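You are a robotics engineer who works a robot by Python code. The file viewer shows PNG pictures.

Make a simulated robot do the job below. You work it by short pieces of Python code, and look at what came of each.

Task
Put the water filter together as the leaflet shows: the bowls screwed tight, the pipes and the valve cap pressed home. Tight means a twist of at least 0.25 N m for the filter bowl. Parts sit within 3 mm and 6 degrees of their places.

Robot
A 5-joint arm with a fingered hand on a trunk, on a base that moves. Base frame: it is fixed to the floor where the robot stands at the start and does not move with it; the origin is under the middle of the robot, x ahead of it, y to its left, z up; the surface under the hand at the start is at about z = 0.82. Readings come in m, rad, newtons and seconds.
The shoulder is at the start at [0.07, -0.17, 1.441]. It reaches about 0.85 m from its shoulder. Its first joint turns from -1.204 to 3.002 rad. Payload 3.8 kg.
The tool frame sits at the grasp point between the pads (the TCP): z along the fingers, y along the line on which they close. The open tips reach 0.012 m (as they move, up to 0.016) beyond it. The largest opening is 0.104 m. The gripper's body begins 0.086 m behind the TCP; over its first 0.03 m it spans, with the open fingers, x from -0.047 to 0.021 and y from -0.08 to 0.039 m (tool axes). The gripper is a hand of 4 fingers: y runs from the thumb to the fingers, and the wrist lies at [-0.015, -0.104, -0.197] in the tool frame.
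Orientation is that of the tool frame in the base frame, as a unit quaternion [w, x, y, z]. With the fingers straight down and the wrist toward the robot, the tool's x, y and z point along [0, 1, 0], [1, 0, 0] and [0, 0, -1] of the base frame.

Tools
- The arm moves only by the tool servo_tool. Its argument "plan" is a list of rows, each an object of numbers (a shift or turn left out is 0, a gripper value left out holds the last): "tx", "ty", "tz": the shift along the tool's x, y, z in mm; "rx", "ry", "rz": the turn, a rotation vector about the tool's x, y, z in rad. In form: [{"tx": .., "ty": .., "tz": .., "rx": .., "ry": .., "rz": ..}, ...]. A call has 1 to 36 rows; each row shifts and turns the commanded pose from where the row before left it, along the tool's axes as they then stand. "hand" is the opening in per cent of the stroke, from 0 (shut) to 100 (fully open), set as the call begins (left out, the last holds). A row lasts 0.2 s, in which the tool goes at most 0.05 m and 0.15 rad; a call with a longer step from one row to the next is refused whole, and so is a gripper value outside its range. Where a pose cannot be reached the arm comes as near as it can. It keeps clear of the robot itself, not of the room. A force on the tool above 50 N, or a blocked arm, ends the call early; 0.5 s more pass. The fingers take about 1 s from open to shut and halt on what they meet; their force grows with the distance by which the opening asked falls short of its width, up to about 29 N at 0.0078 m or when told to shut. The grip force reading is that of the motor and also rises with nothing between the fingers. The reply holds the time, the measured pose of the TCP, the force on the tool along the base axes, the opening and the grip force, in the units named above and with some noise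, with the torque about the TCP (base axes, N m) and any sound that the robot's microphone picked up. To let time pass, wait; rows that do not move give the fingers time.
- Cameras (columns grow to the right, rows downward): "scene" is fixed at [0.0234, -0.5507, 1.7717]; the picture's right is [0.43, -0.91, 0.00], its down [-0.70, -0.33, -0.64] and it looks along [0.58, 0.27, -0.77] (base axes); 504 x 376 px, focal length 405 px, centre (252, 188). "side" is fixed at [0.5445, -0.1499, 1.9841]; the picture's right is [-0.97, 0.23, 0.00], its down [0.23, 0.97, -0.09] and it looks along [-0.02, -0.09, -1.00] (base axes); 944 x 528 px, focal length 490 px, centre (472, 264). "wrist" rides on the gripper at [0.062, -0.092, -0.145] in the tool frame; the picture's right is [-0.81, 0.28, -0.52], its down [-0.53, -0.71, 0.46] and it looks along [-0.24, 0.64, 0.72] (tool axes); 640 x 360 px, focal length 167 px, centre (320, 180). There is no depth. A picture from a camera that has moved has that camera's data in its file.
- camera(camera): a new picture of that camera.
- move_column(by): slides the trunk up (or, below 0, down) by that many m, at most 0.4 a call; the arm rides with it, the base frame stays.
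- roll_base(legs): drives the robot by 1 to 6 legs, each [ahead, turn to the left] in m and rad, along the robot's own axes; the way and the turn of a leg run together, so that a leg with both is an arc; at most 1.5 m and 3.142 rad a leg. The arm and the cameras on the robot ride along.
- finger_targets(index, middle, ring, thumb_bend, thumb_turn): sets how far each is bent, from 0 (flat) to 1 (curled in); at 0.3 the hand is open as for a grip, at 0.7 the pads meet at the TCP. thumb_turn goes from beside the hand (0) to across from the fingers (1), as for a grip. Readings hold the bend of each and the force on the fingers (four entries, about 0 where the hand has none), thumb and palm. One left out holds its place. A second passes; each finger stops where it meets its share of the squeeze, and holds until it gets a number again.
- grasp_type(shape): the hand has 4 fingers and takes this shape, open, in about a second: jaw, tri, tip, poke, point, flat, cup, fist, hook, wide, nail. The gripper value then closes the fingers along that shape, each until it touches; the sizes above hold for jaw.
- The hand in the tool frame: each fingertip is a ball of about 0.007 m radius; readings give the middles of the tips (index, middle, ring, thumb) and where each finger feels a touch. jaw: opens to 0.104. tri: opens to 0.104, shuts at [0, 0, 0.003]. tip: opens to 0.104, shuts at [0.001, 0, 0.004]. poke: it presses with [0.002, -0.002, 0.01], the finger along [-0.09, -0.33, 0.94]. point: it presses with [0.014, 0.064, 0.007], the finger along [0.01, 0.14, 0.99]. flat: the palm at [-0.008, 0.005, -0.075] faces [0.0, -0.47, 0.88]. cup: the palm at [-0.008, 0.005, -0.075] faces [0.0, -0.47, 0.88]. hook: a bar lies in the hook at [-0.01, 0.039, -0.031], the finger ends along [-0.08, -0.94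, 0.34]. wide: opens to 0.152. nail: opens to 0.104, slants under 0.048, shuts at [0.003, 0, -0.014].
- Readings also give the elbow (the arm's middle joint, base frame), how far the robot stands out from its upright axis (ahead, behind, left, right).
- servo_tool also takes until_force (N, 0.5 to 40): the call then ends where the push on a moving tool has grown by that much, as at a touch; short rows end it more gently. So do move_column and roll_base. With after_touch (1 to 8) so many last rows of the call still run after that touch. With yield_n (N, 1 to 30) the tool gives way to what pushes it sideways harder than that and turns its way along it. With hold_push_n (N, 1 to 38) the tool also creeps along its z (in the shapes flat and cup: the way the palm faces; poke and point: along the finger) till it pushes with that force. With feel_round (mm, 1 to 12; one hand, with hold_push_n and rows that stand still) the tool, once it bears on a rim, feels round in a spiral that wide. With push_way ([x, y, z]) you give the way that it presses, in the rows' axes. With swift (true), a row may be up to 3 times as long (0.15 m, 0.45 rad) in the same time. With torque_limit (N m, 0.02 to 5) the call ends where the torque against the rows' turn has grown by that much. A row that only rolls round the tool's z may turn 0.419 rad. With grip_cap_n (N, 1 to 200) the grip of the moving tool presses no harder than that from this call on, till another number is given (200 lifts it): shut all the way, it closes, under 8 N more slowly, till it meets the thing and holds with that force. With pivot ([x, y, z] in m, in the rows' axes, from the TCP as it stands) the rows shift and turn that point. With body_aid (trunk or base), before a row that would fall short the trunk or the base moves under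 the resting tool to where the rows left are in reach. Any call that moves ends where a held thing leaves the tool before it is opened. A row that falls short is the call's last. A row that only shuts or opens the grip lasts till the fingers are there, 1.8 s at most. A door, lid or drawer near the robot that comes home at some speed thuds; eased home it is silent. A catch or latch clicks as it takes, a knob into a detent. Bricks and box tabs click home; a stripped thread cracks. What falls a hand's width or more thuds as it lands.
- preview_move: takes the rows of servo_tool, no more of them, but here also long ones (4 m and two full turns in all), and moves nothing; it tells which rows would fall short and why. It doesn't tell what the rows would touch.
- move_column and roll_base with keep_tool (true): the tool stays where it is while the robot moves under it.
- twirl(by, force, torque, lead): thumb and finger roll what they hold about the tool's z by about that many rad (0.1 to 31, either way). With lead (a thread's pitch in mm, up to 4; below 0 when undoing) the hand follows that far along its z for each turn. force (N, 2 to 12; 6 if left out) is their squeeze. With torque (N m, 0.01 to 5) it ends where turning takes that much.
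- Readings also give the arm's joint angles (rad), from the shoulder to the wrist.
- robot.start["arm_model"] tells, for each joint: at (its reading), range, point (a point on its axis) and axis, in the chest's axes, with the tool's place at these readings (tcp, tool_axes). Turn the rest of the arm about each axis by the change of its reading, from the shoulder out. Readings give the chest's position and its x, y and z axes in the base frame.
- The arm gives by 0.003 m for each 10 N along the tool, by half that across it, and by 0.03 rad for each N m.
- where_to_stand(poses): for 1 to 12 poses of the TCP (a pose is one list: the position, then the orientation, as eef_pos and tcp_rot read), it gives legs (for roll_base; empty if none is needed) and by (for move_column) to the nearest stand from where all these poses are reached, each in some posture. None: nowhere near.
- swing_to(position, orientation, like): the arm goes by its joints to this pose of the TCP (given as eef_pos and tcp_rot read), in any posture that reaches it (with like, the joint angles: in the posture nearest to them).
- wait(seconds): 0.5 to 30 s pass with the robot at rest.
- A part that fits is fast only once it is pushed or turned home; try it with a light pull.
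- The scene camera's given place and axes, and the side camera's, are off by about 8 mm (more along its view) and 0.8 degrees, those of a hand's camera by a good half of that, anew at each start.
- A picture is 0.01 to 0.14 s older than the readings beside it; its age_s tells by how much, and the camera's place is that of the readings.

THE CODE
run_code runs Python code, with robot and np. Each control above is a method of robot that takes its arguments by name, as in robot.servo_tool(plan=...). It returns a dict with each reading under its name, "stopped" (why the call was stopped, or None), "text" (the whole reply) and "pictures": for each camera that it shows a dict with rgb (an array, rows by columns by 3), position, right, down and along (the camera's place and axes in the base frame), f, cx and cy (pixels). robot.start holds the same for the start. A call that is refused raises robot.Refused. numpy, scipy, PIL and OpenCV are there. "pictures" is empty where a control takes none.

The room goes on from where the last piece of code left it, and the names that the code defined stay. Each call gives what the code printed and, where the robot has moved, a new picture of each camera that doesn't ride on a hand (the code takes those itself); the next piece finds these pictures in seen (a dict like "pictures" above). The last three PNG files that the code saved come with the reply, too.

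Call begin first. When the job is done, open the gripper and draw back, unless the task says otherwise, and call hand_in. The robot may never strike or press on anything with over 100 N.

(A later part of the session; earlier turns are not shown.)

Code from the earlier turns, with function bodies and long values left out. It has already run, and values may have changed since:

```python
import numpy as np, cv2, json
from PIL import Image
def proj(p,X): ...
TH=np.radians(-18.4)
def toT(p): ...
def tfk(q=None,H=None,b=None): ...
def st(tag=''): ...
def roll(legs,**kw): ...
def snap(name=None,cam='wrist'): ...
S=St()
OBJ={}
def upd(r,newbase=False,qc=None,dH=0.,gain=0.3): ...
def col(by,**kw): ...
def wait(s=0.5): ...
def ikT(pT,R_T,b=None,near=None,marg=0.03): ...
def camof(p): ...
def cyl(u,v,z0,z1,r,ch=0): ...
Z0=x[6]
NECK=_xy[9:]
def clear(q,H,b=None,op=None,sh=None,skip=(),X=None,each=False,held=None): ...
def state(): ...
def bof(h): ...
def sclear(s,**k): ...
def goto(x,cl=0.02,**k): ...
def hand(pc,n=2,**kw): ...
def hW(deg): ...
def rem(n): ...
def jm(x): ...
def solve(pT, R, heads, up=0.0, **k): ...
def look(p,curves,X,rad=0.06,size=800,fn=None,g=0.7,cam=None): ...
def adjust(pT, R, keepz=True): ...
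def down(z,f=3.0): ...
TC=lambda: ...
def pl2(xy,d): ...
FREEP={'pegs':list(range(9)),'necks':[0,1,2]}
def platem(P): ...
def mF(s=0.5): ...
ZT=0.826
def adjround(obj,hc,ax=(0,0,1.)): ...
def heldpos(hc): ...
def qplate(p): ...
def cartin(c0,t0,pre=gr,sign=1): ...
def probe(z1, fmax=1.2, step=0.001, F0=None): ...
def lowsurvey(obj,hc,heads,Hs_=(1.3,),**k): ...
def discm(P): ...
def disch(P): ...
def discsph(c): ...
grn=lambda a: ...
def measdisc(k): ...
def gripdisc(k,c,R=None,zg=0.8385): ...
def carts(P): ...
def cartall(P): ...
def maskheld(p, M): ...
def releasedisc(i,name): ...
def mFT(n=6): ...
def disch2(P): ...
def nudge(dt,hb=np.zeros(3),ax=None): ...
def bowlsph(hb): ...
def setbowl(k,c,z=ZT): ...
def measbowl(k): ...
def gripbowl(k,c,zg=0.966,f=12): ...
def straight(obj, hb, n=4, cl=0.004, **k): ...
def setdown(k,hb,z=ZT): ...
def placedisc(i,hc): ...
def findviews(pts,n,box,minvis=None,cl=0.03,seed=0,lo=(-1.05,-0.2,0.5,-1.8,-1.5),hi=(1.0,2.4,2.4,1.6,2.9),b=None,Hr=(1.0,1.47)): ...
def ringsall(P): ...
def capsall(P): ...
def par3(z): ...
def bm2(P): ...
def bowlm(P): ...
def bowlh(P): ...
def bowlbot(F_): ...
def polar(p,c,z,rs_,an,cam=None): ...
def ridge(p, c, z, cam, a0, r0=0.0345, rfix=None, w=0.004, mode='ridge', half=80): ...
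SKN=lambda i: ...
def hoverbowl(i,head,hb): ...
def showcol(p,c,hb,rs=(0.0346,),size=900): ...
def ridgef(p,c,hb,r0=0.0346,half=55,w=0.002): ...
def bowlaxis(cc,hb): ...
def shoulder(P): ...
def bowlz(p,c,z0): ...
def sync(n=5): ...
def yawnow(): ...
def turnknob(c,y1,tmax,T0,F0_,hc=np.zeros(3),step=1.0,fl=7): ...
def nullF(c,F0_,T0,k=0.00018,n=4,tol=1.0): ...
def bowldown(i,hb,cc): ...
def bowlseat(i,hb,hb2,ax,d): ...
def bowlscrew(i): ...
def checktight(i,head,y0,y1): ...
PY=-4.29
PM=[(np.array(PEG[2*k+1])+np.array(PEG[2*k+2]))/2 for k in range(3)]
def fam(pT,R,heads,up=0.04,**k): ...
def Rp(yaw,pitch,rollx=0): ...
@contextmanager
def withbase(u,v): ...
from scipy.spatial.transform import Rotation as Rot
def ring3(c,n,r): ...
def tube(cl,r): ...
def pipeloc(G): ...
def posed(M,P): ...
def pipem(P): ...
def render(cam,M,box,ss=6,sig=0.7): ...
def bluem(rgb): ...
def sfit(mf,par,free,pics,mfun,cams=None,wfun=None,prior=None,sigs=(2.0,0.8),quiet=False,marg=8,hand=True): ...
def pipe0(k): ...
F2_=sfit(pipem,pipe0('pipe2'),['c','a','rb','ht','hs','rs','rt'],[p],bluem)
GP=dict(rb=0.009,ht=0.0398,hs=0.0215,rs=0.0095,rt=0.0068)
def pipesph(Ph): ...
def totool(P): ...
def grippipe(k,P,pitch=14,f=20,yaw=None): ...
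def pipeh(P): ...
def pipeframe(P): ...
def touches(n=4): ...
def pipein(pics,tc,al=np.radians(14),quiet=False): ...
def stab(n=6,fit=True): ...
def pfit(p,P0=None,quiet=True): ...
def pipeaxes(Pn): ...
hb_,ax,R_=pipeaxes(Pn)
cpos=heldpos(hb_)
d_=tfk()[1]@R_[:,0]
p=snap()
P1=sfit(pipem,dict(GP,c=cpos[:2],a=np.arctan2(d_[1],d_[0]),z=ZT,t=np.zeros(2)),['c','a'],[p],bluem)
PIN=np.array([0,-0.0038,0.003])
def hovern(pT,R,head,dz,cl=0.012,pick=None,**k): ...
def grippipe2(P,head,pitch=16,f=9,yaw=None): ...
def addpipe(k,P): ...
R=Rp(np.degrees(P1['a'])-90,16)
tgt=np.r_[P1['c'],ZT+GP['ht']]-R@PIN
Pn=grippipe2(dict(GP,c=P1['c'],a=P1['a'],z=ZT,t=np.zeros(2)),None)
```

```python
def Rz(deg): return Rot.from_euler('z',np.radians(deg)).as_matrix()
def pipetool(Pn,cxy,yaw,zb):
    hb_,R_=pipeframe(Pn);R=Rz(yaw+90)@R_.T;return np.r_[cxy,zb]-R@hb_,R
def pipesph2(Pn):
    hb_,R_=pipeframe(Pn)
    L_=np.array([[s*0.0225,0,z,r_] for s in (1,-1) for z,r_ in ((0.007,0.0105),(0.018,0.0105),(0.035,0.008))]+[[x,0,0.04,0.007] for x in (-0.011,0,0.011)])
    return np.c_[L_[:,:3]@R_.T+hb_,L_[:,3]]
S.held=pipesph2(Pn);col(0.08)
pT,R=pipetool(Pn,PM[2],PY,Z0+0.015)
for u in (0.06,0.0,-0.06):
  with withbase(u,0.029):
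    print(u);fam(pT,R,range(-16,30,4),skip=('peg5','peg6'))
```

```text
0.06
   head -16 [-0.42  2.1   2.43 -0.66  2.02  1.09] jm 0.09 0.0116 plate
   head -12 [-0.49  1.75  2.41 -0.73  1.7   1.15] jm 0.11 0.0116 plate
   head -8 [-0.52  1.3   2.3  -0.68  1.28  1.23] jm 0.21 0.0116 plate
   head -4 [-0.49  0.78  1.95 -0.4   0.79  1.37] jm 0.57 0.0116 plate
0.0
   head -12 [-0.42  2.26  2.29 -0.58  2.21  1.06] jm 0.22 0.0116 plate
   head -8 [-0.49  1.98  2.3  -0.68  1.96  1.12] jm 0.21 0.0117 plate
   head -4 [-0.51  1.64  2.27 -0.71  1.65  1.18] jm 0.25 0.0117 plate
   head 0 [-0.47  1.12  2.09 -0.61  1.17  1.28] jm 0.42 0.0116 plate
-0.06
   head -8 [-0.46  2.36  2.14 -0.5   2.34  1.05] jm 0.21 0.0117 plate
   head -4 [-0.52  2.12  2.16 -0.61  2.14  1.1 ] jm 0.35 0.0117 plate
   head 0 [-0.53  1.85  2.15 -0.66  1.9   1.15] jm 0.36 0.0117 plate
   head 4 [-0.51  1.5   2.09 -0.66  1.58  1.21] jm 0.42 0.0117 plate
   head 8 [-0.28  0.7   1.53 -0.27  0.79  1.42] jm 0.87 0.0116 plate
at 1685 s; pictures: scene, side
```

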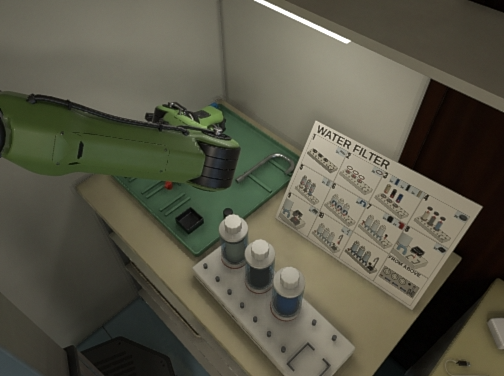

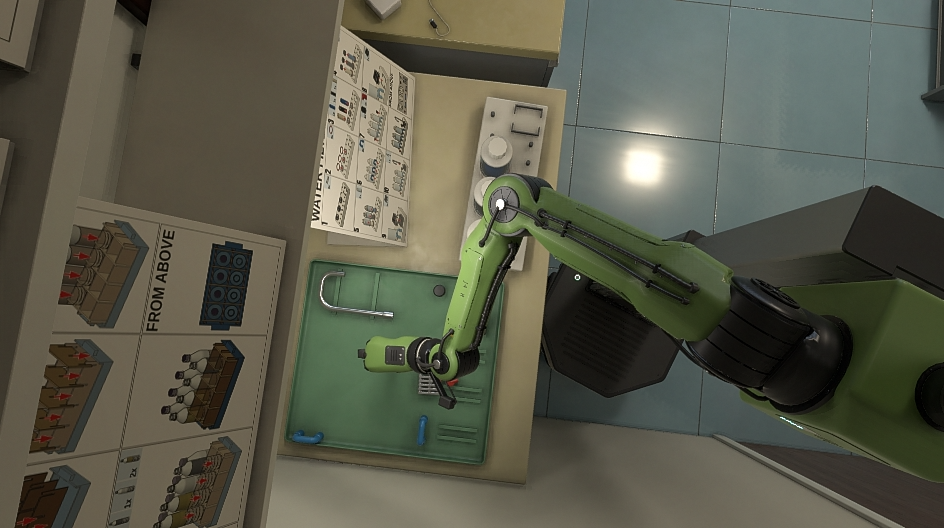

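```python
def drive(d,cl=0.02):
    dv=np.array([np.cos(S.b[2]),np.sin(S.b[2]),0])
    c=min(clear(S.q,S.H,S.b+dv*d*t) for t in np.linspace(0,1,12));e=toT([*(S.b+dv*d)[:2],0])
    assert c[0]>cl and e[0]<0.075 and e[1]<0.095 and e[0]>-0.2,(c,e)
    r=roll([[d,0]]);assert not r['stopped'],r['stopped'];return toT([*S.b[:2],0])
def gobase(u,v,q,H,cl=0.02,**k):
    b0=toT([*S.b[:2],0])[:2];d=np.array([u,v])-b0;h=np.degrees(np.arctan2(d[1],d[0]));L_=np.linalg.norm(d)
    if abs(h)>100: h=h-180*np.sign(h);L_=-L_
    assert -22<h<80,h
    assert goto(np.r_[q[:5],H,hW(h)],cl,**k);return drive(L_)
with withbase(-0.06,0.029): x=max(ikT(pT,R,bof(hW(1))),key=lambda x:x[1])
print(x)
print(gobase(-0.06,0.029,x,x[5]+0.2));wait();Pn=pfit(snap(),Pn)
pT,R=pipetool(Pn,PM[2],PY,Z0+0.0127)
print(hovern(pT,R,1,0.025,0.008));wait();st();p=snap('p1p');Pn=pfit(p,Pn)
FREEP['pegs']=[0,1,2,3,4,5,6]
pm=maskheld(p,pipeh(Pn));Fq=qplate(pm);print(Fq)
Image.fromarray(look(p,platem(Fq),[*PM[2],Z0+0.01],0.1,1000)).save('a.png')
```

```text
[-0.5312  1.7753  2.1411 -0.6638  1.8333  1.1632]
[-0.0602  0.0279  0.    ]
  pipe x -0.0 y -0.7 a 3.8 al 17.6 b -3.4 err 0.047
True
 t=1701 T [ 0.46   -0.3412  0.9415] read [ 0.4596 -0.3413  0.9424] yaw -0.4 tilt 17.8 q [-0.6128  1.8934  2.033  -0.451   1.9286] H 1.2053 F [0.7, 0.3, -0.9] open 0.0048 grip 9.1 stop None ['mean force: [-0.05, 0.35, -0.47]', 'touch: [[0.0086, 0.0064, 0.0045], [-0.0083, 0.0071, 0.0035], -, [0.0008, -0.0065, 0.0035]]']
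  pipe x 1.8 y -0.2 a 1.6 al 19.4 b -4.2 err 0.162
{'d': array([-0.0003,  0.0016,  0.0028]), 'dz': np.float64(-0.0007621549621395978)}
at 1701 s; pictures: scene, side, a.png
```

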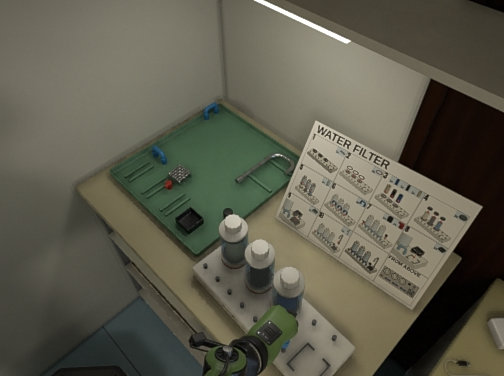

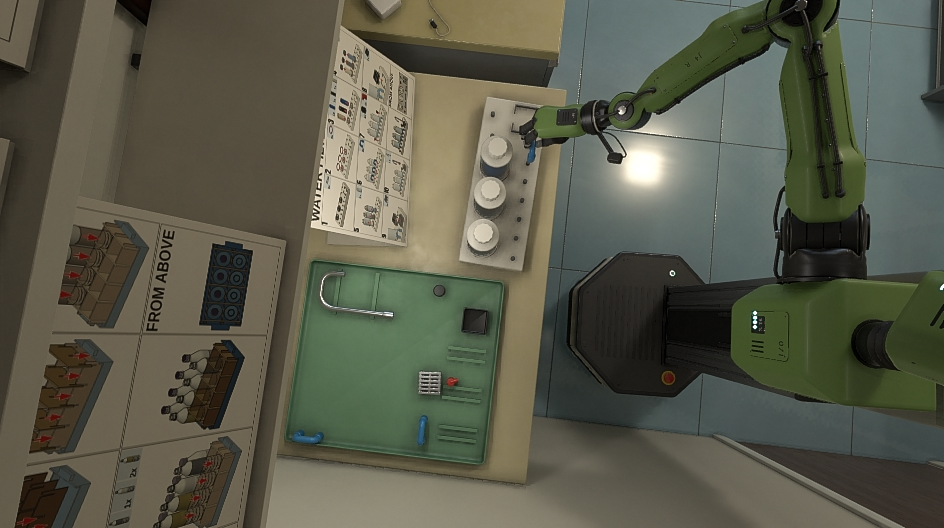

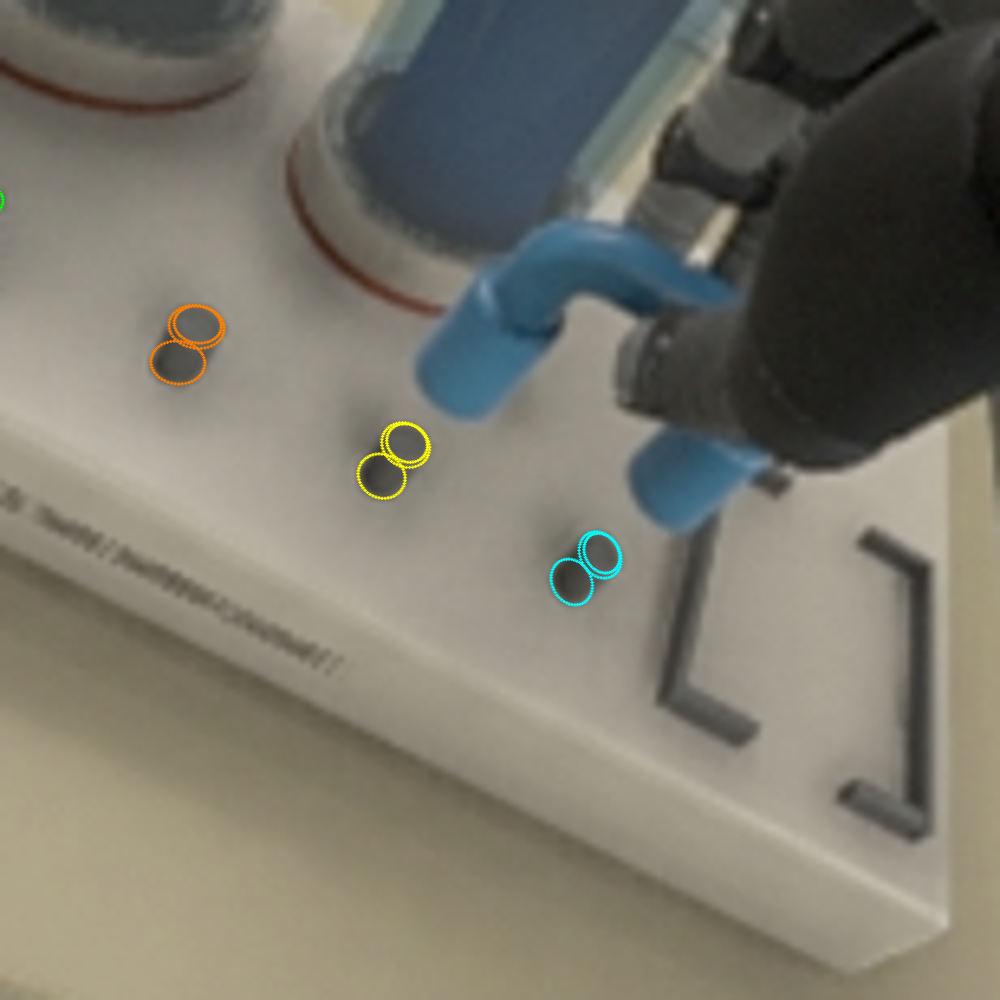

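```python
def nobowl(p):
    m=np.zeros(p['rgb'].shape[:2],np.uint8);cam=camof(p)
    for i in range(3):
        X=cyl(*NECK[i],Z0+0.012,Z0+0.122,0.0355);X=X[((X-cam['position'])@cam['along'])>0.02]
        if len(X)>3: cv2.fillConvexPoly(m,cv2.convexHull(proj(cam,X).round().astype(np.int32)),1)
    for k,o in OBJ.items():
        if k.startswith('pp'):
            X=cyl(o[0],o[1],Z0,o[4],o[2]+0.002)
            if ((X-cam['position'])@cam['along']).min()>0.02: cv2.fillConvexPoly(m,cv2.convexHull(proj(cam,X).round().astype(np.int32)),1)
    return 1-m
def pfit(p,P0=None,quiet=True):
    ft=np.array(S.r['fingertips']);P=dict(GP,x=0.,y=(ft[0,1]+ft[1,1])/4+ft[3,1]/2,z=0.0035,a=0.0,b=0.0,al=0.25,rs=0.0091,rt=0.0064)
    if P0: P.update({k:P0[k] for k in('x','a','al')})
    o=sfit(lambda P:pipeh(dict(P,c=np.array([P['x'],P['y']]))),P,['x','y','a','al','b','rs'],[p],bluem,cams=[TC()],prior=dict(y=0.0002,b=0.005,rs=0.0002),quiet=True,wfun=nobowl);o['c']=np.array([o['x'],o['y']])
    print('  pipe x %.1f y %.1f a %.1f al %.1f b %.1f rs %.1f err %.3f'%(o['x']*1e3,o['y']*1e3,np.degrees(o['a']),np.degrees(o['al']),np.degrees(o['b']),o['rs']*1e3,o['err']),'bottom',(pipeframe(o)[0]*1e3).round(1),(ft[[0,1,3]]*1e3).round(1).tolist());return o
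for i in range(6):
    wait(1.0);p=snap();Pn=pfit(p,Pn)
Image.fromarray(Pn['im']).save('a.png')
```

```text
pipe x 0.4 y 1.0 a 0.6 al 23.3 b -0.9 rs 8.3 err 0.020 bottom [  0.  -14.8  40.1] [[8.8, 10.6, 3.8], [-9.3, 10.8, 3.9], [0.7, -11.8, 3.7]]
  pipe x 0.5 y 1.0 a 0.7 al 23.1 b -1.2 rs 8.3 err 0.021 bottom [ -0.  -14.7  40.1] [[8.8, 10.6, 3.8], [-9.3, 10.8, 3.9], [0.7, -11.8, 3.7]]
  pipe x 0.2 y 1.0 a 0.4 al 23.6 b -0.4 rs 8.3 err 0.018 bottom [  0.1 -14.9  40. ] [[8.8, 10.6, 3.8], [-8.5, 11.3, 4.0], [1.3, -11.7, 3.3]]
  pipe x 0.7 y 0.7 a 0.6 al 23.6 b -1.4 rs 8.3 err 0.018 bottom [ -0.1 -15.3  40. ] [[9.1, 10.4, 3.8], [-8.5, 11.3, 4.0], [1.3, -11.7, 3.3]]
  pipe x 0.4 y 0.7 a 0.3 al 23.8 b -0.6 rs 8.2 err 0.016 bottom [  0.1 -15.4  39.9] [[9.1, 10.4, 3.8], [-8.5, 11.3, 4.0], [1.3, -11.7, 3.3]]
  pipe x 0.7 y 0.7 a 0.5 al 23.7 b -1.3 rs 8.3 err 0.017 bottom [ -0.1 -15.3  39.9] [[9.1, 10.4, 3.8], [-8.5, 11.3, 4.0], [1.3, -11.7, 3.3]]
at 1707 s; pictures: scene, side, a.png
```

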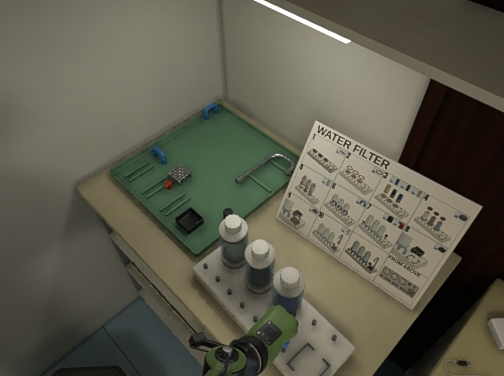

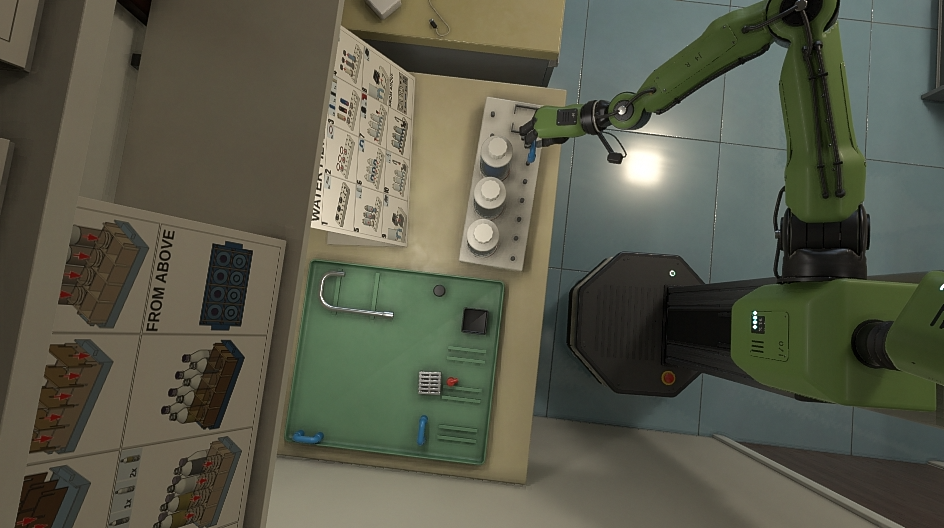

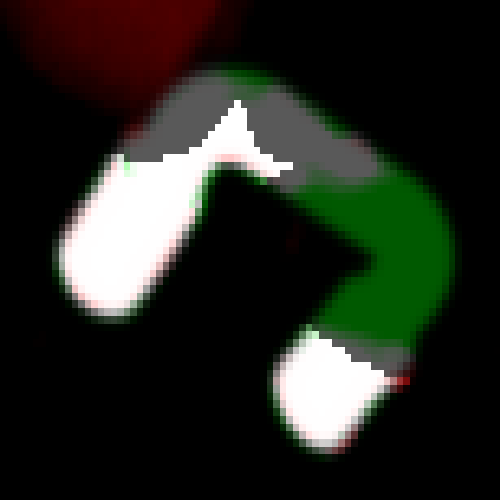

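```python
from scipy.ndimage import maximum_filter,minimum_filter
def unmix(d,thr,con):
    d=cv2.GaussianBlur(d.astype(np.float32),(0,0),0.4);g=cv2.GaussianBlur(d,(0,0),0.8);fg=maximum_filter(g,5);bg=minimum_filter(g,5)
    return np.where(fg-bg>con,np.clip((d-bg)/(fg-bg+1e-6),0,1),d>thr)*(fg>thr)
bluem0=bluem
def bluem(rgb): a=rgb.astype(float);return unmix(a[...,2]-a[...,0],25,25)
Pn=pfit(p,Pn);im=Pn['im']
def pipealign(k,Pn,dz,n=4):
    for it in range(n):
        wait();p=snap();Pn=pfit(p,Pn);Fq=qplate(maskheld(p,pipeh(Pn)));c=pl2(PM[k],Fq['d']);yw=PY+np.degrees(Fq['d'][2])
        pT,R=pipetool(Pn,c,yw,Z0+0.0127+dz);hb_,R_=pipeframe(Pn);e=np.r_[c,Z0+0.0127+dz]-heldpos(hb_);er=Rot.from_matrix(R@tfk()[1].T).as_rotvec()
        print('  err',(e*1e3).round(1),'rot',np.degrees(er).round(1),'dz %.1f'%(Fq['dz']*1e3))
        if np.linalg.norm(e[:2])<0.0005 and abs(e[2])<0.001 and abs(er[2])<0.012 and np.linalg.norm(er[:2])<0.025: break
        if it<n-1: adjust(pT,R)
    return p,Pn,Fq
S.held=pipesph2(Pn)
p,Pn,Fq=pipealign(2,Pn,0.015,2);p,Pn,Fq=pipealign(2,Pn,0.003)
Image.fromarray(np.hstack([im,look(p,platem(Fq),[*PM[2],Z0+0.02],0.05,500)])).resize((1600,800)).save('a.png')
```

```text
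pipe x 0.5 y 0.3 a 0.6 al 22.5 b -0.8 rs 8.6 err 0.030 bottom [  0.1 -15.   40.3] [[9.1, 10.4, 3.8], [-8.5, 11.3, 4.0], [1.3, -11.7, 3.3]]
  pipe x 0.4 y 0.3 a 0.6 al 22.6 b -0.7 rs 8.6 err 0.028 bottom [  0.2 -15.   40.2] [[9.1, 10.4, 3.8], [-8.5, 11.3, 4.0], [1.3, -11.7, 3.3]]
  err [  2.   -0.2 -10.4] rot [-1.7 -4.9 -3.7] dz -0.7
  pipe x 0.7 y 0.2 a 4.3 al 19.8 b -2.1 rs 8.6 err 0.033 bottom [  0.3 -13.2  41. ] [[7.8, 10.8, 3.2], [-7.6, 10.1, 3.9], [0.8, -12.6, 4.1]]
  err [-1.3 -1.2 -0.1] rot [0.2 2.9 3.8] dz -1.5
  pipe x 0.4 y 0.2 a 4.1 al 19.9 b -1.6 rs 8.6 err 0.031 bottom [  0.4 -13.3  40.9] [[7.8, 10.8, 3.2], [-7.6, 10.1, 3.9], [0.8, -12.6, 4.1]]
  err [ -1.1  -1.2 -12.1] rot [-0.3  2.8  3.5] dz -1.3
  pipe x -0.6 y 0.2 a 1.2 al 20.4 b -0.6 rs 8.6 err 0.032 bottom [ -0.7 -13.7  40.8] [[7.8, 10.8, 3.2], [-9.0, 10.6, 4.3], [-0.1, -12.4, 4.2]]
  err [-0.6  2.  -0. ] rot [ 0.1 -0.5 -3. ] dz -1.3
  pipe x -0.6 y 0.2 a 0.9 al 20.4 b -0.1 rs 8.5 err 0.029 bottom [ -0.5 -13.7  40.8] [[7.8, 10.8, 3.2], [-9.0, 10.6, 4.3], [-0.1, -12.4, 4.2]]
  err [-0.3 -0.4  0. ] rot [-0.3 -0.  -0.5] dz -0.3
at 1716 s; pictures: scene, side, a.png
```

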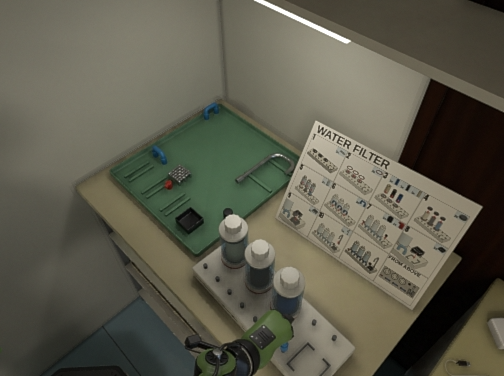

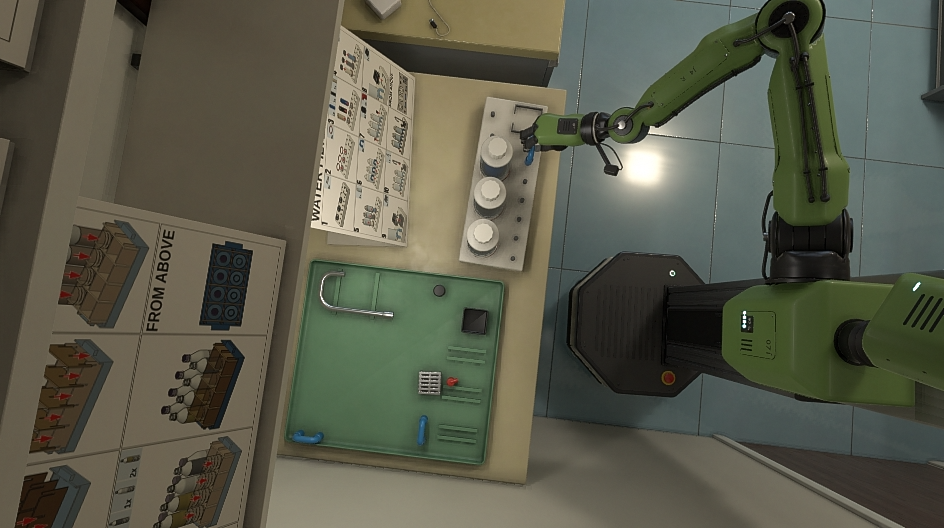

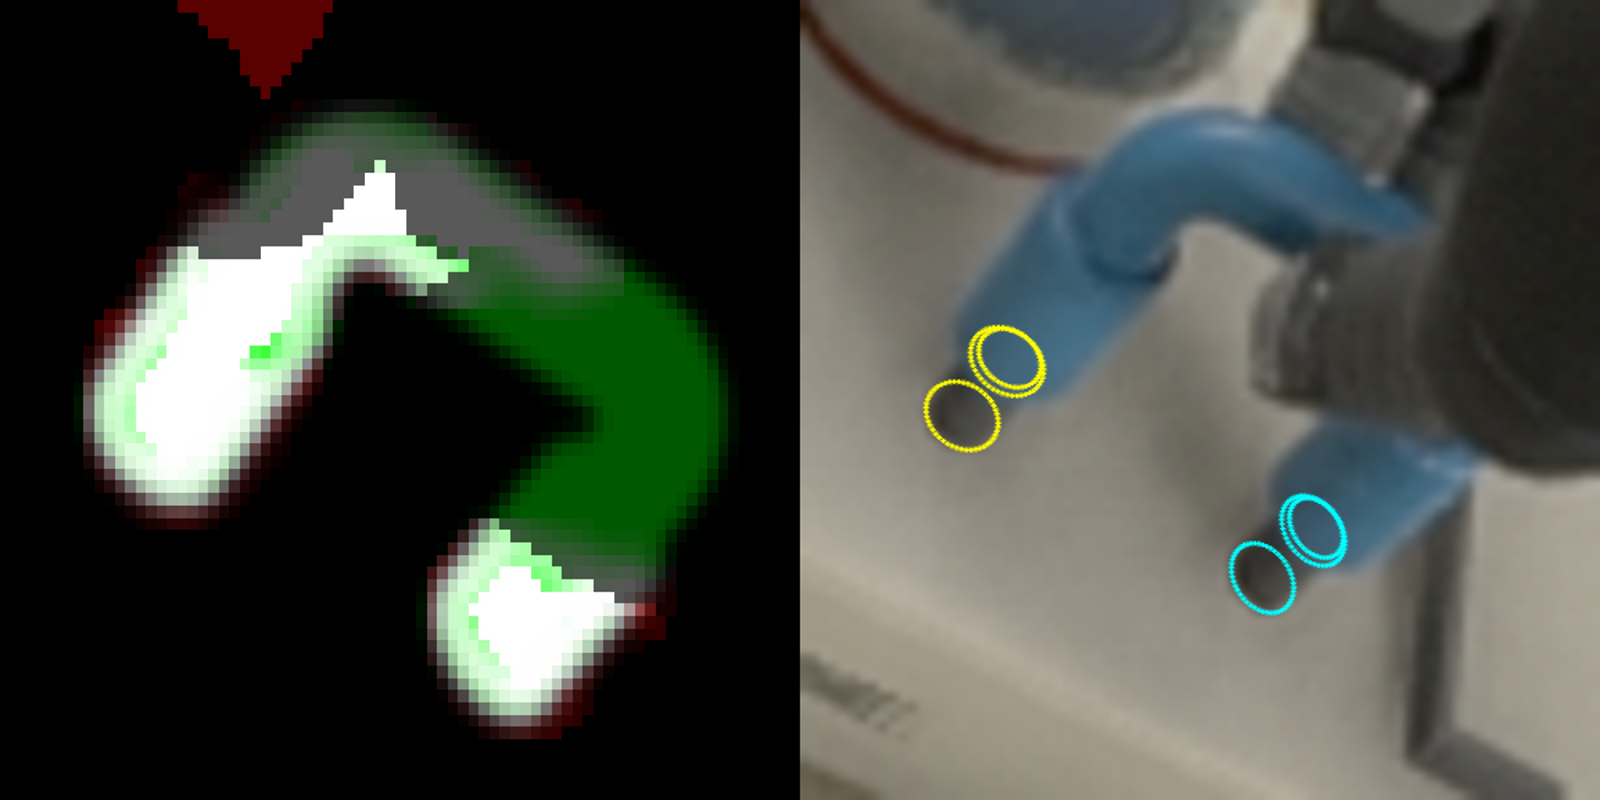

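```python
def stepdown(hb_,F0_,zstop,fmax,step=0.001):
    log=[]
    while True:
        zb=heldpos(hb_)[2]-Z0
        if zb<=zstop+0.0002: break
        col(-min(step,zb-zstop));t=S.r['text'];F_=mF()-F0_;log.append('%.1f:%s'%((heldpos(hb_)[2]-Z0)*1e3,F_.round(1).tolist()))
        for tx in (t,S.r['text']):
            for l in tx.split('\n'):
                if 'sound' in l or 'click' in l or 'hear' in l: log.append(l)
        if F_[2]>fmax or np.linalg.norm(F_[:2])>8: break
    print('\n'.join(log));return F_
F00=mF(1.0);hb_,R_=pipeframe(Pn)
F_=stepdown(hb_,F00,0.002,4);p=snap();Pn2=pfit(p,Pn)
Image.fromarray(look(p,[],[*PM[2],Z0+0.02],0.05,800)).save('a.png')
```

```text
14.7:[0.1, 0.2, 0.0]
13.7:[0.5, 0.2, 0.3]
12.7:[0.0, 0.3, -0.2]
11.7:[0.3, 0.4, 0.4]
10.8:[-0.1, -0.3, -0.0]
9.8:[0.4, 0.1, -0.1]
8.8:[0.9, 0.2, 0.1]
7.8:[0.6, 0.3, 0.4]
6.8:[0.0, -0.4, 0.1]
5.8:[0.1, 0.1, 0.5]
4.9:[0.3, -0.6, -0.3]
3.9:[0.4, -0.0, 0.0]
3.0:[0.4, -0.1, 0.0]
2.0:[0.2, 0.4, 0.4]
  pipe x -0.3 y 0.1 a 1.3 al 20.7 b -2.3 rs 8.4 err 0.043 bottom [ -1.4 -14.   40.7] [[7.8, 10.8, 3.2], [-7.9, 10.5, 3.9], [-0.3, -11.5, 3.2]]
at 1733 s; pictures: scene, side, a.png
```

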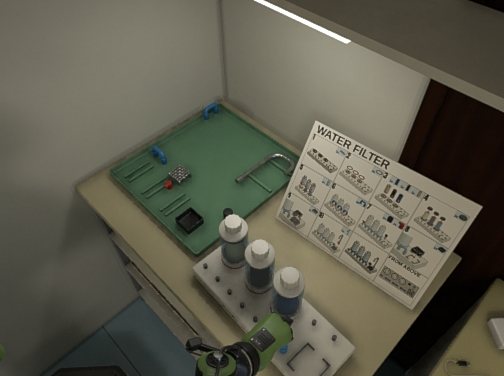

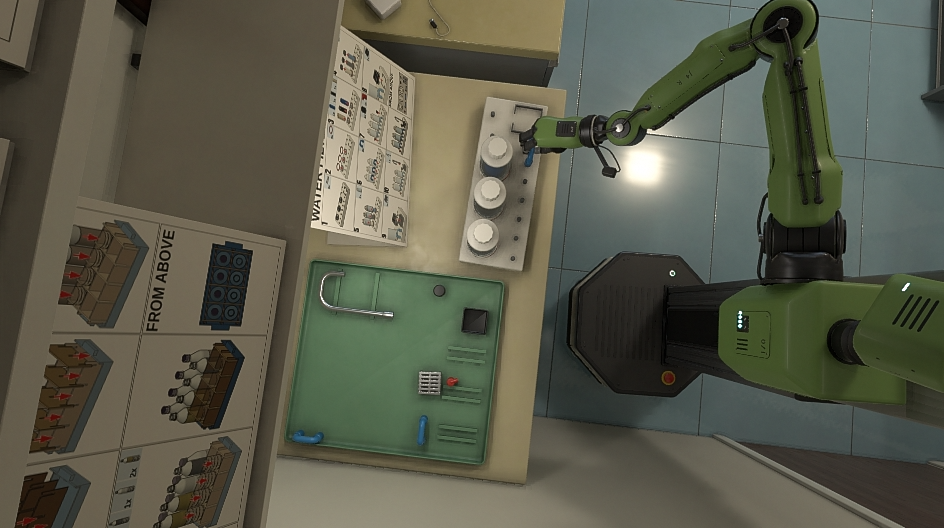

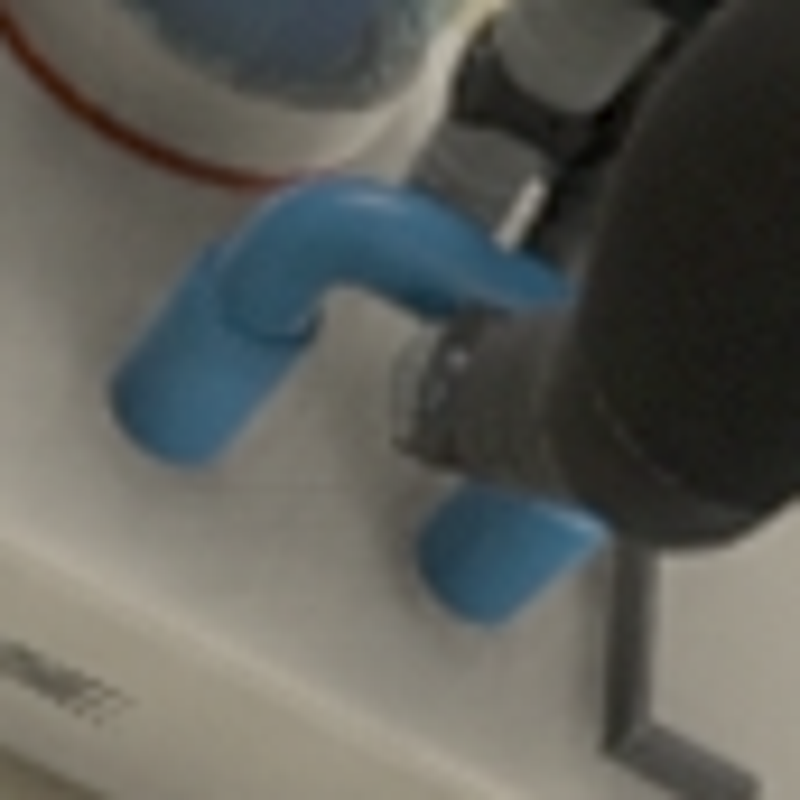

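```python
hand(0,3,grip_cap_n=22)
F_=stepdown(hb_,F00,-0.006,14,0.0005);print(S.r['text']);p=snap();Pn2=pfit(p,Pn)
Image.fromarray(look(p,[],[*PM[2],Z0+0.02],0.05,800)).save('a.png')
```

```text
1.6:[0.6, -0.4, 0.2]
1.0:[0.7, -0.8, 0.4]
0.5:[0.4, -0.0, -0.1]
0.0:[0.1, -1.0, 1.1]
-0.5:[-0.0, -0.8, 1.1]
-1.0:[-0.5, -1.3, 1.0]
-1.5:[1.1, -2.6, 1.0]
heard: snap
-1.9:[1.3, -2.0, 1.4]
-2.3:[1.7, -0.4, 2.6]
-2.7:[2.8, -0.1, 3.0]
-3.1:[1.3, -2.7, 6.2]
-3.4:[-0.1, -3.5, 5.9]
-3.7:[-1.1, -4.0, 8.4]
-3.9:[-1.3, -4.1, 8.0]
-4.3:[-1.6, -5.1, 11.4]
-4.7:[-1.1, -5.8, 11.3]
-5.1:[-1.6, -6.9, 11.2]
-5.5:[-0.8, -8.4, 13.7]
time_s: 1751.7
eef_pos: [0.3266, -0.4688, 0.8995]
tcp_rot: [0.148, 0.814, 0.553, 0.098]
ft_force: [-3.8, -8.2, 12.7]
mean force: [-3.49, -7.88, 13.36]
torque: [0.04, 0.01, -0.03]
opening: 0.0045
gripper_force: 22.1
shape: tri
bend: [0.67, 0.68, 1.0, 0.68, 1.0]
finger forces: [10.3, 16.5, 0.1, 0.1, 22.7, 0.1]
fingertips: [[0.0102, 0.0098, 0.0039], [-0.0051, 0.0101, 0.0028], [-0.0254, -0.0039, -0.065], [0.0026, -0.0115, 0.003]]
touch: [[0.0095, 0.0067, 0.0035], [-0.0046, 0.006, 0.0013], -, [0.0017, -0.0059, 0.0026]]
joint angles: [-0.592, 1.895, 0.0, 2.1, 0.0, -0.597, 1.93]
elbow: [-0.0475, -0.4698, 1.2226]
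trunk travel left (down, up): [-0.602, 0.338]
robot x, y, heading: [-0.0523, 0.0495, -0.307]
stands out: [0.555, 0.272, 0.309, 0.568]
chest position: [-0.0519, 0.0466, 1.1505]
chest axes: [[0.9539, -0.3, 0.0017], [0.3, 0.9539, 0.0007], [-0.0018, -0.0001, 1.0]]
  pipe x 1.1 y 1.6 a 2.3 al 22.4 b -2.7 rs 8.4 err 0.068 bottom [ -0.1 -13.6  40.3] [[10.2, 9.8, 3.9], [-5.1, 10.1, 2.8], [2.6, -11.5, 3.0]]
at 1752 s; pictures: scene, side, a.png
```

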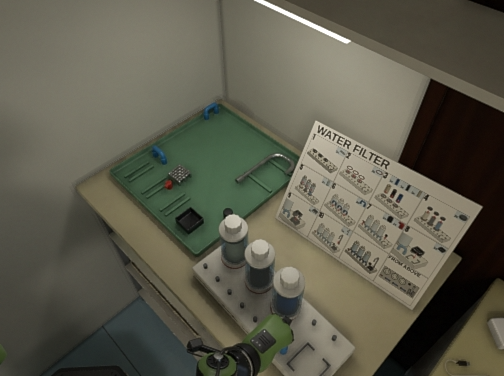

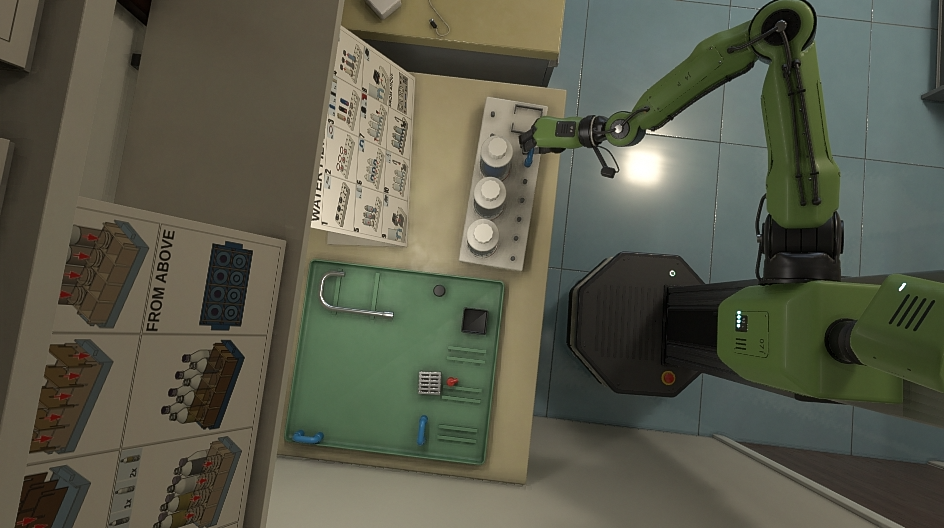

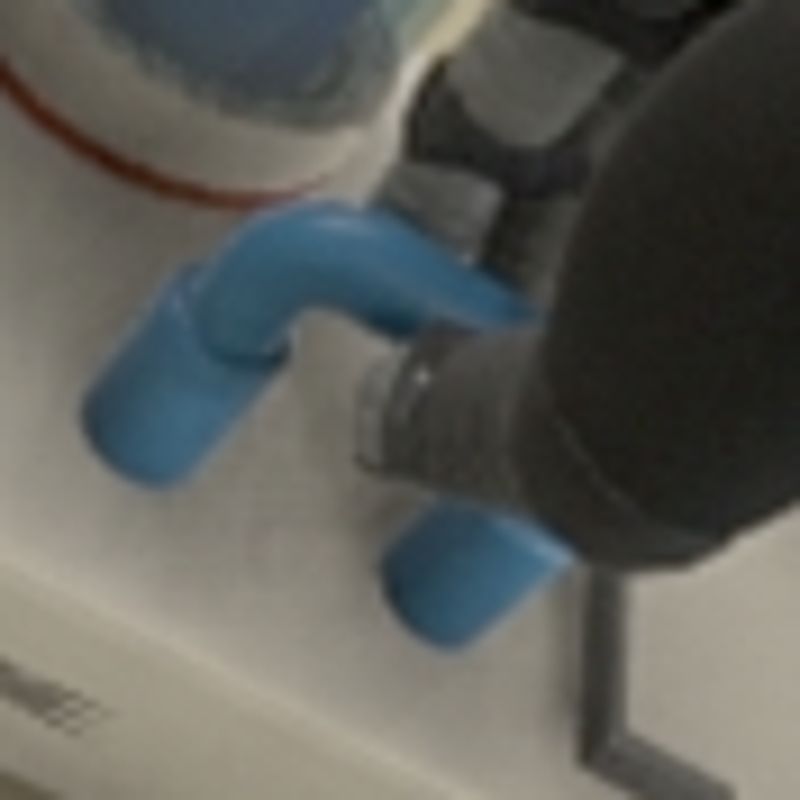

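```python
_upd0=upd;HEARD=[]
def upd(r,*a,**k):
    for l in r['text'].split('\n'):
        if l.startswith('heard'): print('  >>',l,'t=%.0f'%r['time_s']);HEARD.append((r['time_s'],l))
    return _upd0(r,*a,**k)
def pulltest(F0_,f=3.0,n=14,step=0.0007):
    log=[]
    for i in range(n):
        col(step);F_=mF()-F0_;log.append('%.1f'%F_[2])
        if F_[2]<-f: break
    print('pull',' '.join(log),F_.round(1));return F_[2]<-f
print(pulltest(F00))
col(-0.001);hand(25,4);S.held=None;wait();col(0.04);wait();st()
addpipe('pp2',dict(c=PM[2],a=np.radians(PY+90),z=Z0));FREEP['pegs']=[0,1,2,3,4]
p=snap('pp2');Fq=qplate(p);c=pl2(PM[2],Fq['d'])
def nobowl0(p):
    O_=dict(OBJ)
    for k in O_:
        if k.startswith('pp'): del OBJ[k]
    m=nobowl(p);OBJ.update(O_);return m
Pf=sfit(pipem,dict(GP,rs=0.0087,c=c,a=np.radians(PY+90),z=Z0,t=np.zeros(2)),['z','a','rs'],[p],bluem,wfun=nobowl0);print(Pf['z']-Z0,Fq)
Image.fromarray(np.hstack([Pf['im'],look(p,[],[*PM[2],Z0+0.02],0.06,500)])).save('a.png')
```

```text
pull 11.7 11.6 10.8 7.2 7.0 3.6 3.9 0.5 1.3 -1.3 -2.8 -4.6 [ 1.  -3.6 -4.6]
True
 t=1769 T [ 0.4585 -0.3412  0.9439] read [ 0.4584 -0.3416  0.9435] yaw -2.9 tilt 20.3 q [-0.5908  1.8834  2.1001 -0.5915  1.9183] H 1.1969 F [0.5, 0.0, 0.4] open 0.0269 grip 0.1 stop None ['mean force: [0.02, 0.14, -0.06]']
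sfit err 0.049 {'z': 0.8614, 'a': 1.4943, 'rs': 0.0084}
0.0009051435569576993 {'d': array([-0.0002,  0.0011,  0.0013]), 'dz': np.float64(0.0005170620700129628)}
at 1769 s; pictures: scene, side, a.png
```

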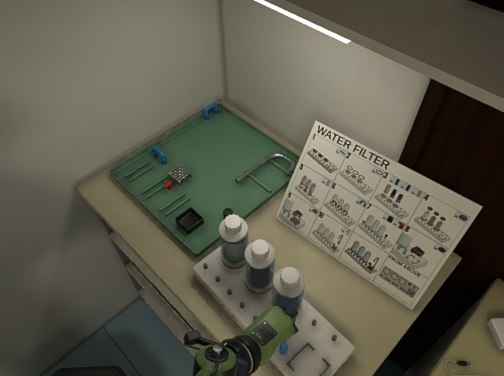

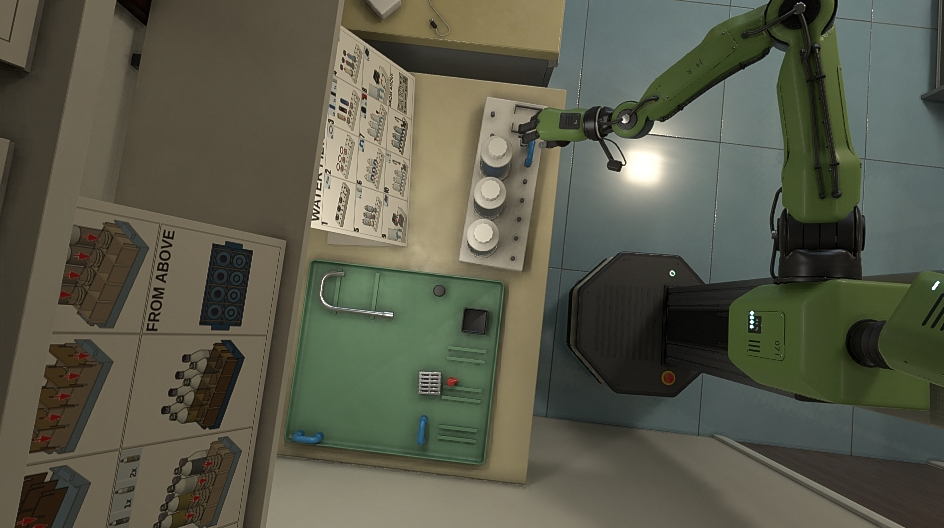

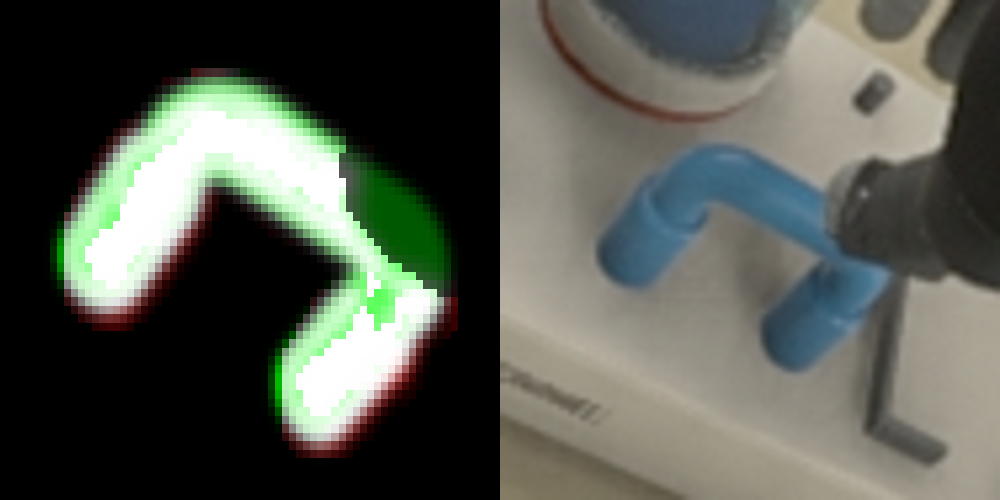

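```python
PIN=np.array([0,-0.0006,0.003]);P2=dict(GP,c=F2_['c'],a=F2_['a'],z=ZT,t=np.zeros(2))
for u,v in ((-0.06,0.029),(0.05,0.029),(0.064,0.089)):
  with withbase(u,v):
    print('base',u,v);R=Rp(2,18);fam(np.r_[P2['c'],ZT+GP['ht']]-R@PIN,R,range(30,100,6),op=0.03,sh='tri',skip=('pipe2',))
print('pipe3')
with withbase(0.07,0.089):
  for y in (0,15,30,45,60,75,90):
    for pt in (0,20):
      L=solve(np.r_[0.905,0.35,ZT+0.043],Rp(y,pt),range(20,100,4),0.04,op=0.03,sh='tri',skip=('pipe3',))
      if L:
        l=max(L,key=lambda t:t[0]+0.02*jm(t[2]));print(y,pt,len(L),'head %.0f'%np.degrees(l[2][6]-TH),l[2][:6].round(2),l[0],l[1])
```

```text
base -0.06 0.029
   head 72 [ 0.2   0.89  1.64 -1.48  1.2   1.18] jm 0.53 0.0215 wallL
   head 78 [-0.03  0.95  1.51 -1.29  1.46  1.26] jm 0.71 0.0215 wallL
   head 84 [-0.2   0.98  1.39 -1.16  1.66  1.31] jm 0.85 0.0215 wallL
   head 90 [-0.33  0.99  1.26 -1.05  1.82  1.35] jm 0.82 0.0215 wallL
   head 96 [-0.43  0.98  1.13 -0.94  1.97  1.38] jm 0.72 0.0215 wallL
base 0.05 0.029
   head 78 [-0.12  0.97  1.99 -1.72  1.53  1.2 ] jm 0.28 0.0215 wallL
   head 84 [-0.35  1.02  1.88 -1.57  1.79  1.27] jm 0.44 0.0215 wallL
   head 90 [-0.51  1.03  1.76 -1.45  1.99  1.32] jm 0.56 0.0215 wallL
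   head 96 [-0.63  1.03  1.65 -1.35  2.14  1.36] jm 0.52 0.0215 wallL
base 0.064 0.089
   head 72 [-0.18  0.98  2.16 -1.77  1.52  1.19] jm 0.24 0.0215 wallL
   head 78 [-0.44  1.07  2.06 -1.62  1.82  1.25] jm 0.39 0.0215 wallL
   head 84 [-0.63  1.12  1.96 -1.52  2.05  1.29] jm 0.49 0.0215 wallL
   head 90 [-0.78  1.13  1.87 -1.43  2.24  1.33] jm 0.37 0.0215 wallL
   head 96 [-0.9   1.11  1.79 -1.36  2.39  1.35] jm 0.26 0.0214 wallL
pipe3
0 0 11 head 64 [ 1.06  0.71  0.67 -1.27  0.57  1.12] -0.0189 wallL
0 20 14 head 76 [ 0.3   0.95  1.   -0.97  1.19  1.23] -0.0189 wallL
15 0 12 head 60 [ 1.4   0.66  0.6  -1.39  0.17  0.98] 0.0083 wallL
15 20 19 head 56 [ 0.75  0.59  1.05 -0.96  0.5   1.15] 0.0203 wallL
30 0 10 head 92 [ 1.77  1.35  0.49 -1.49 -0.33  0.91] 0.0149 rimL
30 20 17 head 92 [-0.53  1.22  0.73 -0.07  1.83  1.29] 0.0225 rimL
45 0 5 head 92 [ 1.95  1.38  0.29 -1.39 -0.65  0.95] 0.0143 rimL
45 20 17 head 88 [-0.54  1.31  0.71  0.23  1.72  1.24] 0.0221 rimL
60 20 15 head 84 [-0.59  1.48  0.65  0.57  1.71  1.16] 0.0221 rimL
at 1769 s; pictures: none, as the robot has not moved
```

```python
col(0.12);hand(30,2)
R=Rp(0,18);tgt=np.r_[P2['c'],ZT+GP['ht']]-R@PIN
print(hovern(tgt,R,84,0.045));rem('pipe2');st()
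Pn=grippipe2(P2,None,pitch=18,yaw=0)
Image.fromarray(Pn['im']).save('a.png')
```

```text
True
 t=1786 T [0.6496 0.3142 0.9136] read [0.6499 0.314  0.9124] yaw 0.1 tilt 18.0 q [-0.1752  0.9766  1.3757 -1.1897  1.654 ] H 1.3548 F [-1.0, 0.0, -0.6] open 0.0309 grip 0.0 stop None ["joints allow a turn about the tool's z of: [0.0, 0.0]"]
sfit err 0.090 {'c': [0.6501, 0.3157], 'a': 1.566}
err [0.0005 0.0011] -0.4094766074956847
[-0.1899 -0.3161  0.    ]
 t=1797 T [0.6499 0.3158 0.8689] read [0.65   0.3153 0.8692] yaw -0.0 tilt 18.0 q [-0.167   0.9751  1.3743 -1.1952  1.6482] H 1.3087 F [0.4, -1.0, -1.0] open 0.0084 grip 8.8 stop None ['mean force: [0.27, -0.1, 0.38]', 'touch: [[0.0084, 0.0077, 0.003], [-0.0084, 0.0055, 0.0046], -, [0.0004, -0.0063, 0.0029]]']
 t=1800 T [0.6501 0.3156 0.8989] read [0.6503 0.3154 0.899 ] yaw 0.0 tilt 18.0 q [-0.1667  0.9751  1.3738 -1.1949  1.6477] H 1.3387 F [0.5, -0.2, -0.2] open 0.0084 grip 9.0 stop None ['mean force: [-0.25, 0.17, -0.44]', 'touch: [[0.0092, 0.0082, 0.0024], [-0.0081, 0.0051, 0.0035], -, [0.0004, -0.0062, 0.0033]]']
  pipe x 0.8 y 1.0 a 4.7 al 21.8 b -0.1 rs 8.3 err 0.032 bottom [  2.  -13.8  40.5] [[8.2, 13.3, 4.4], [-8.8, 11.2, 4.7], [-0.1, -11.2, 3.6]]
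at 1799 s; pictures: scene, side, a.png
```

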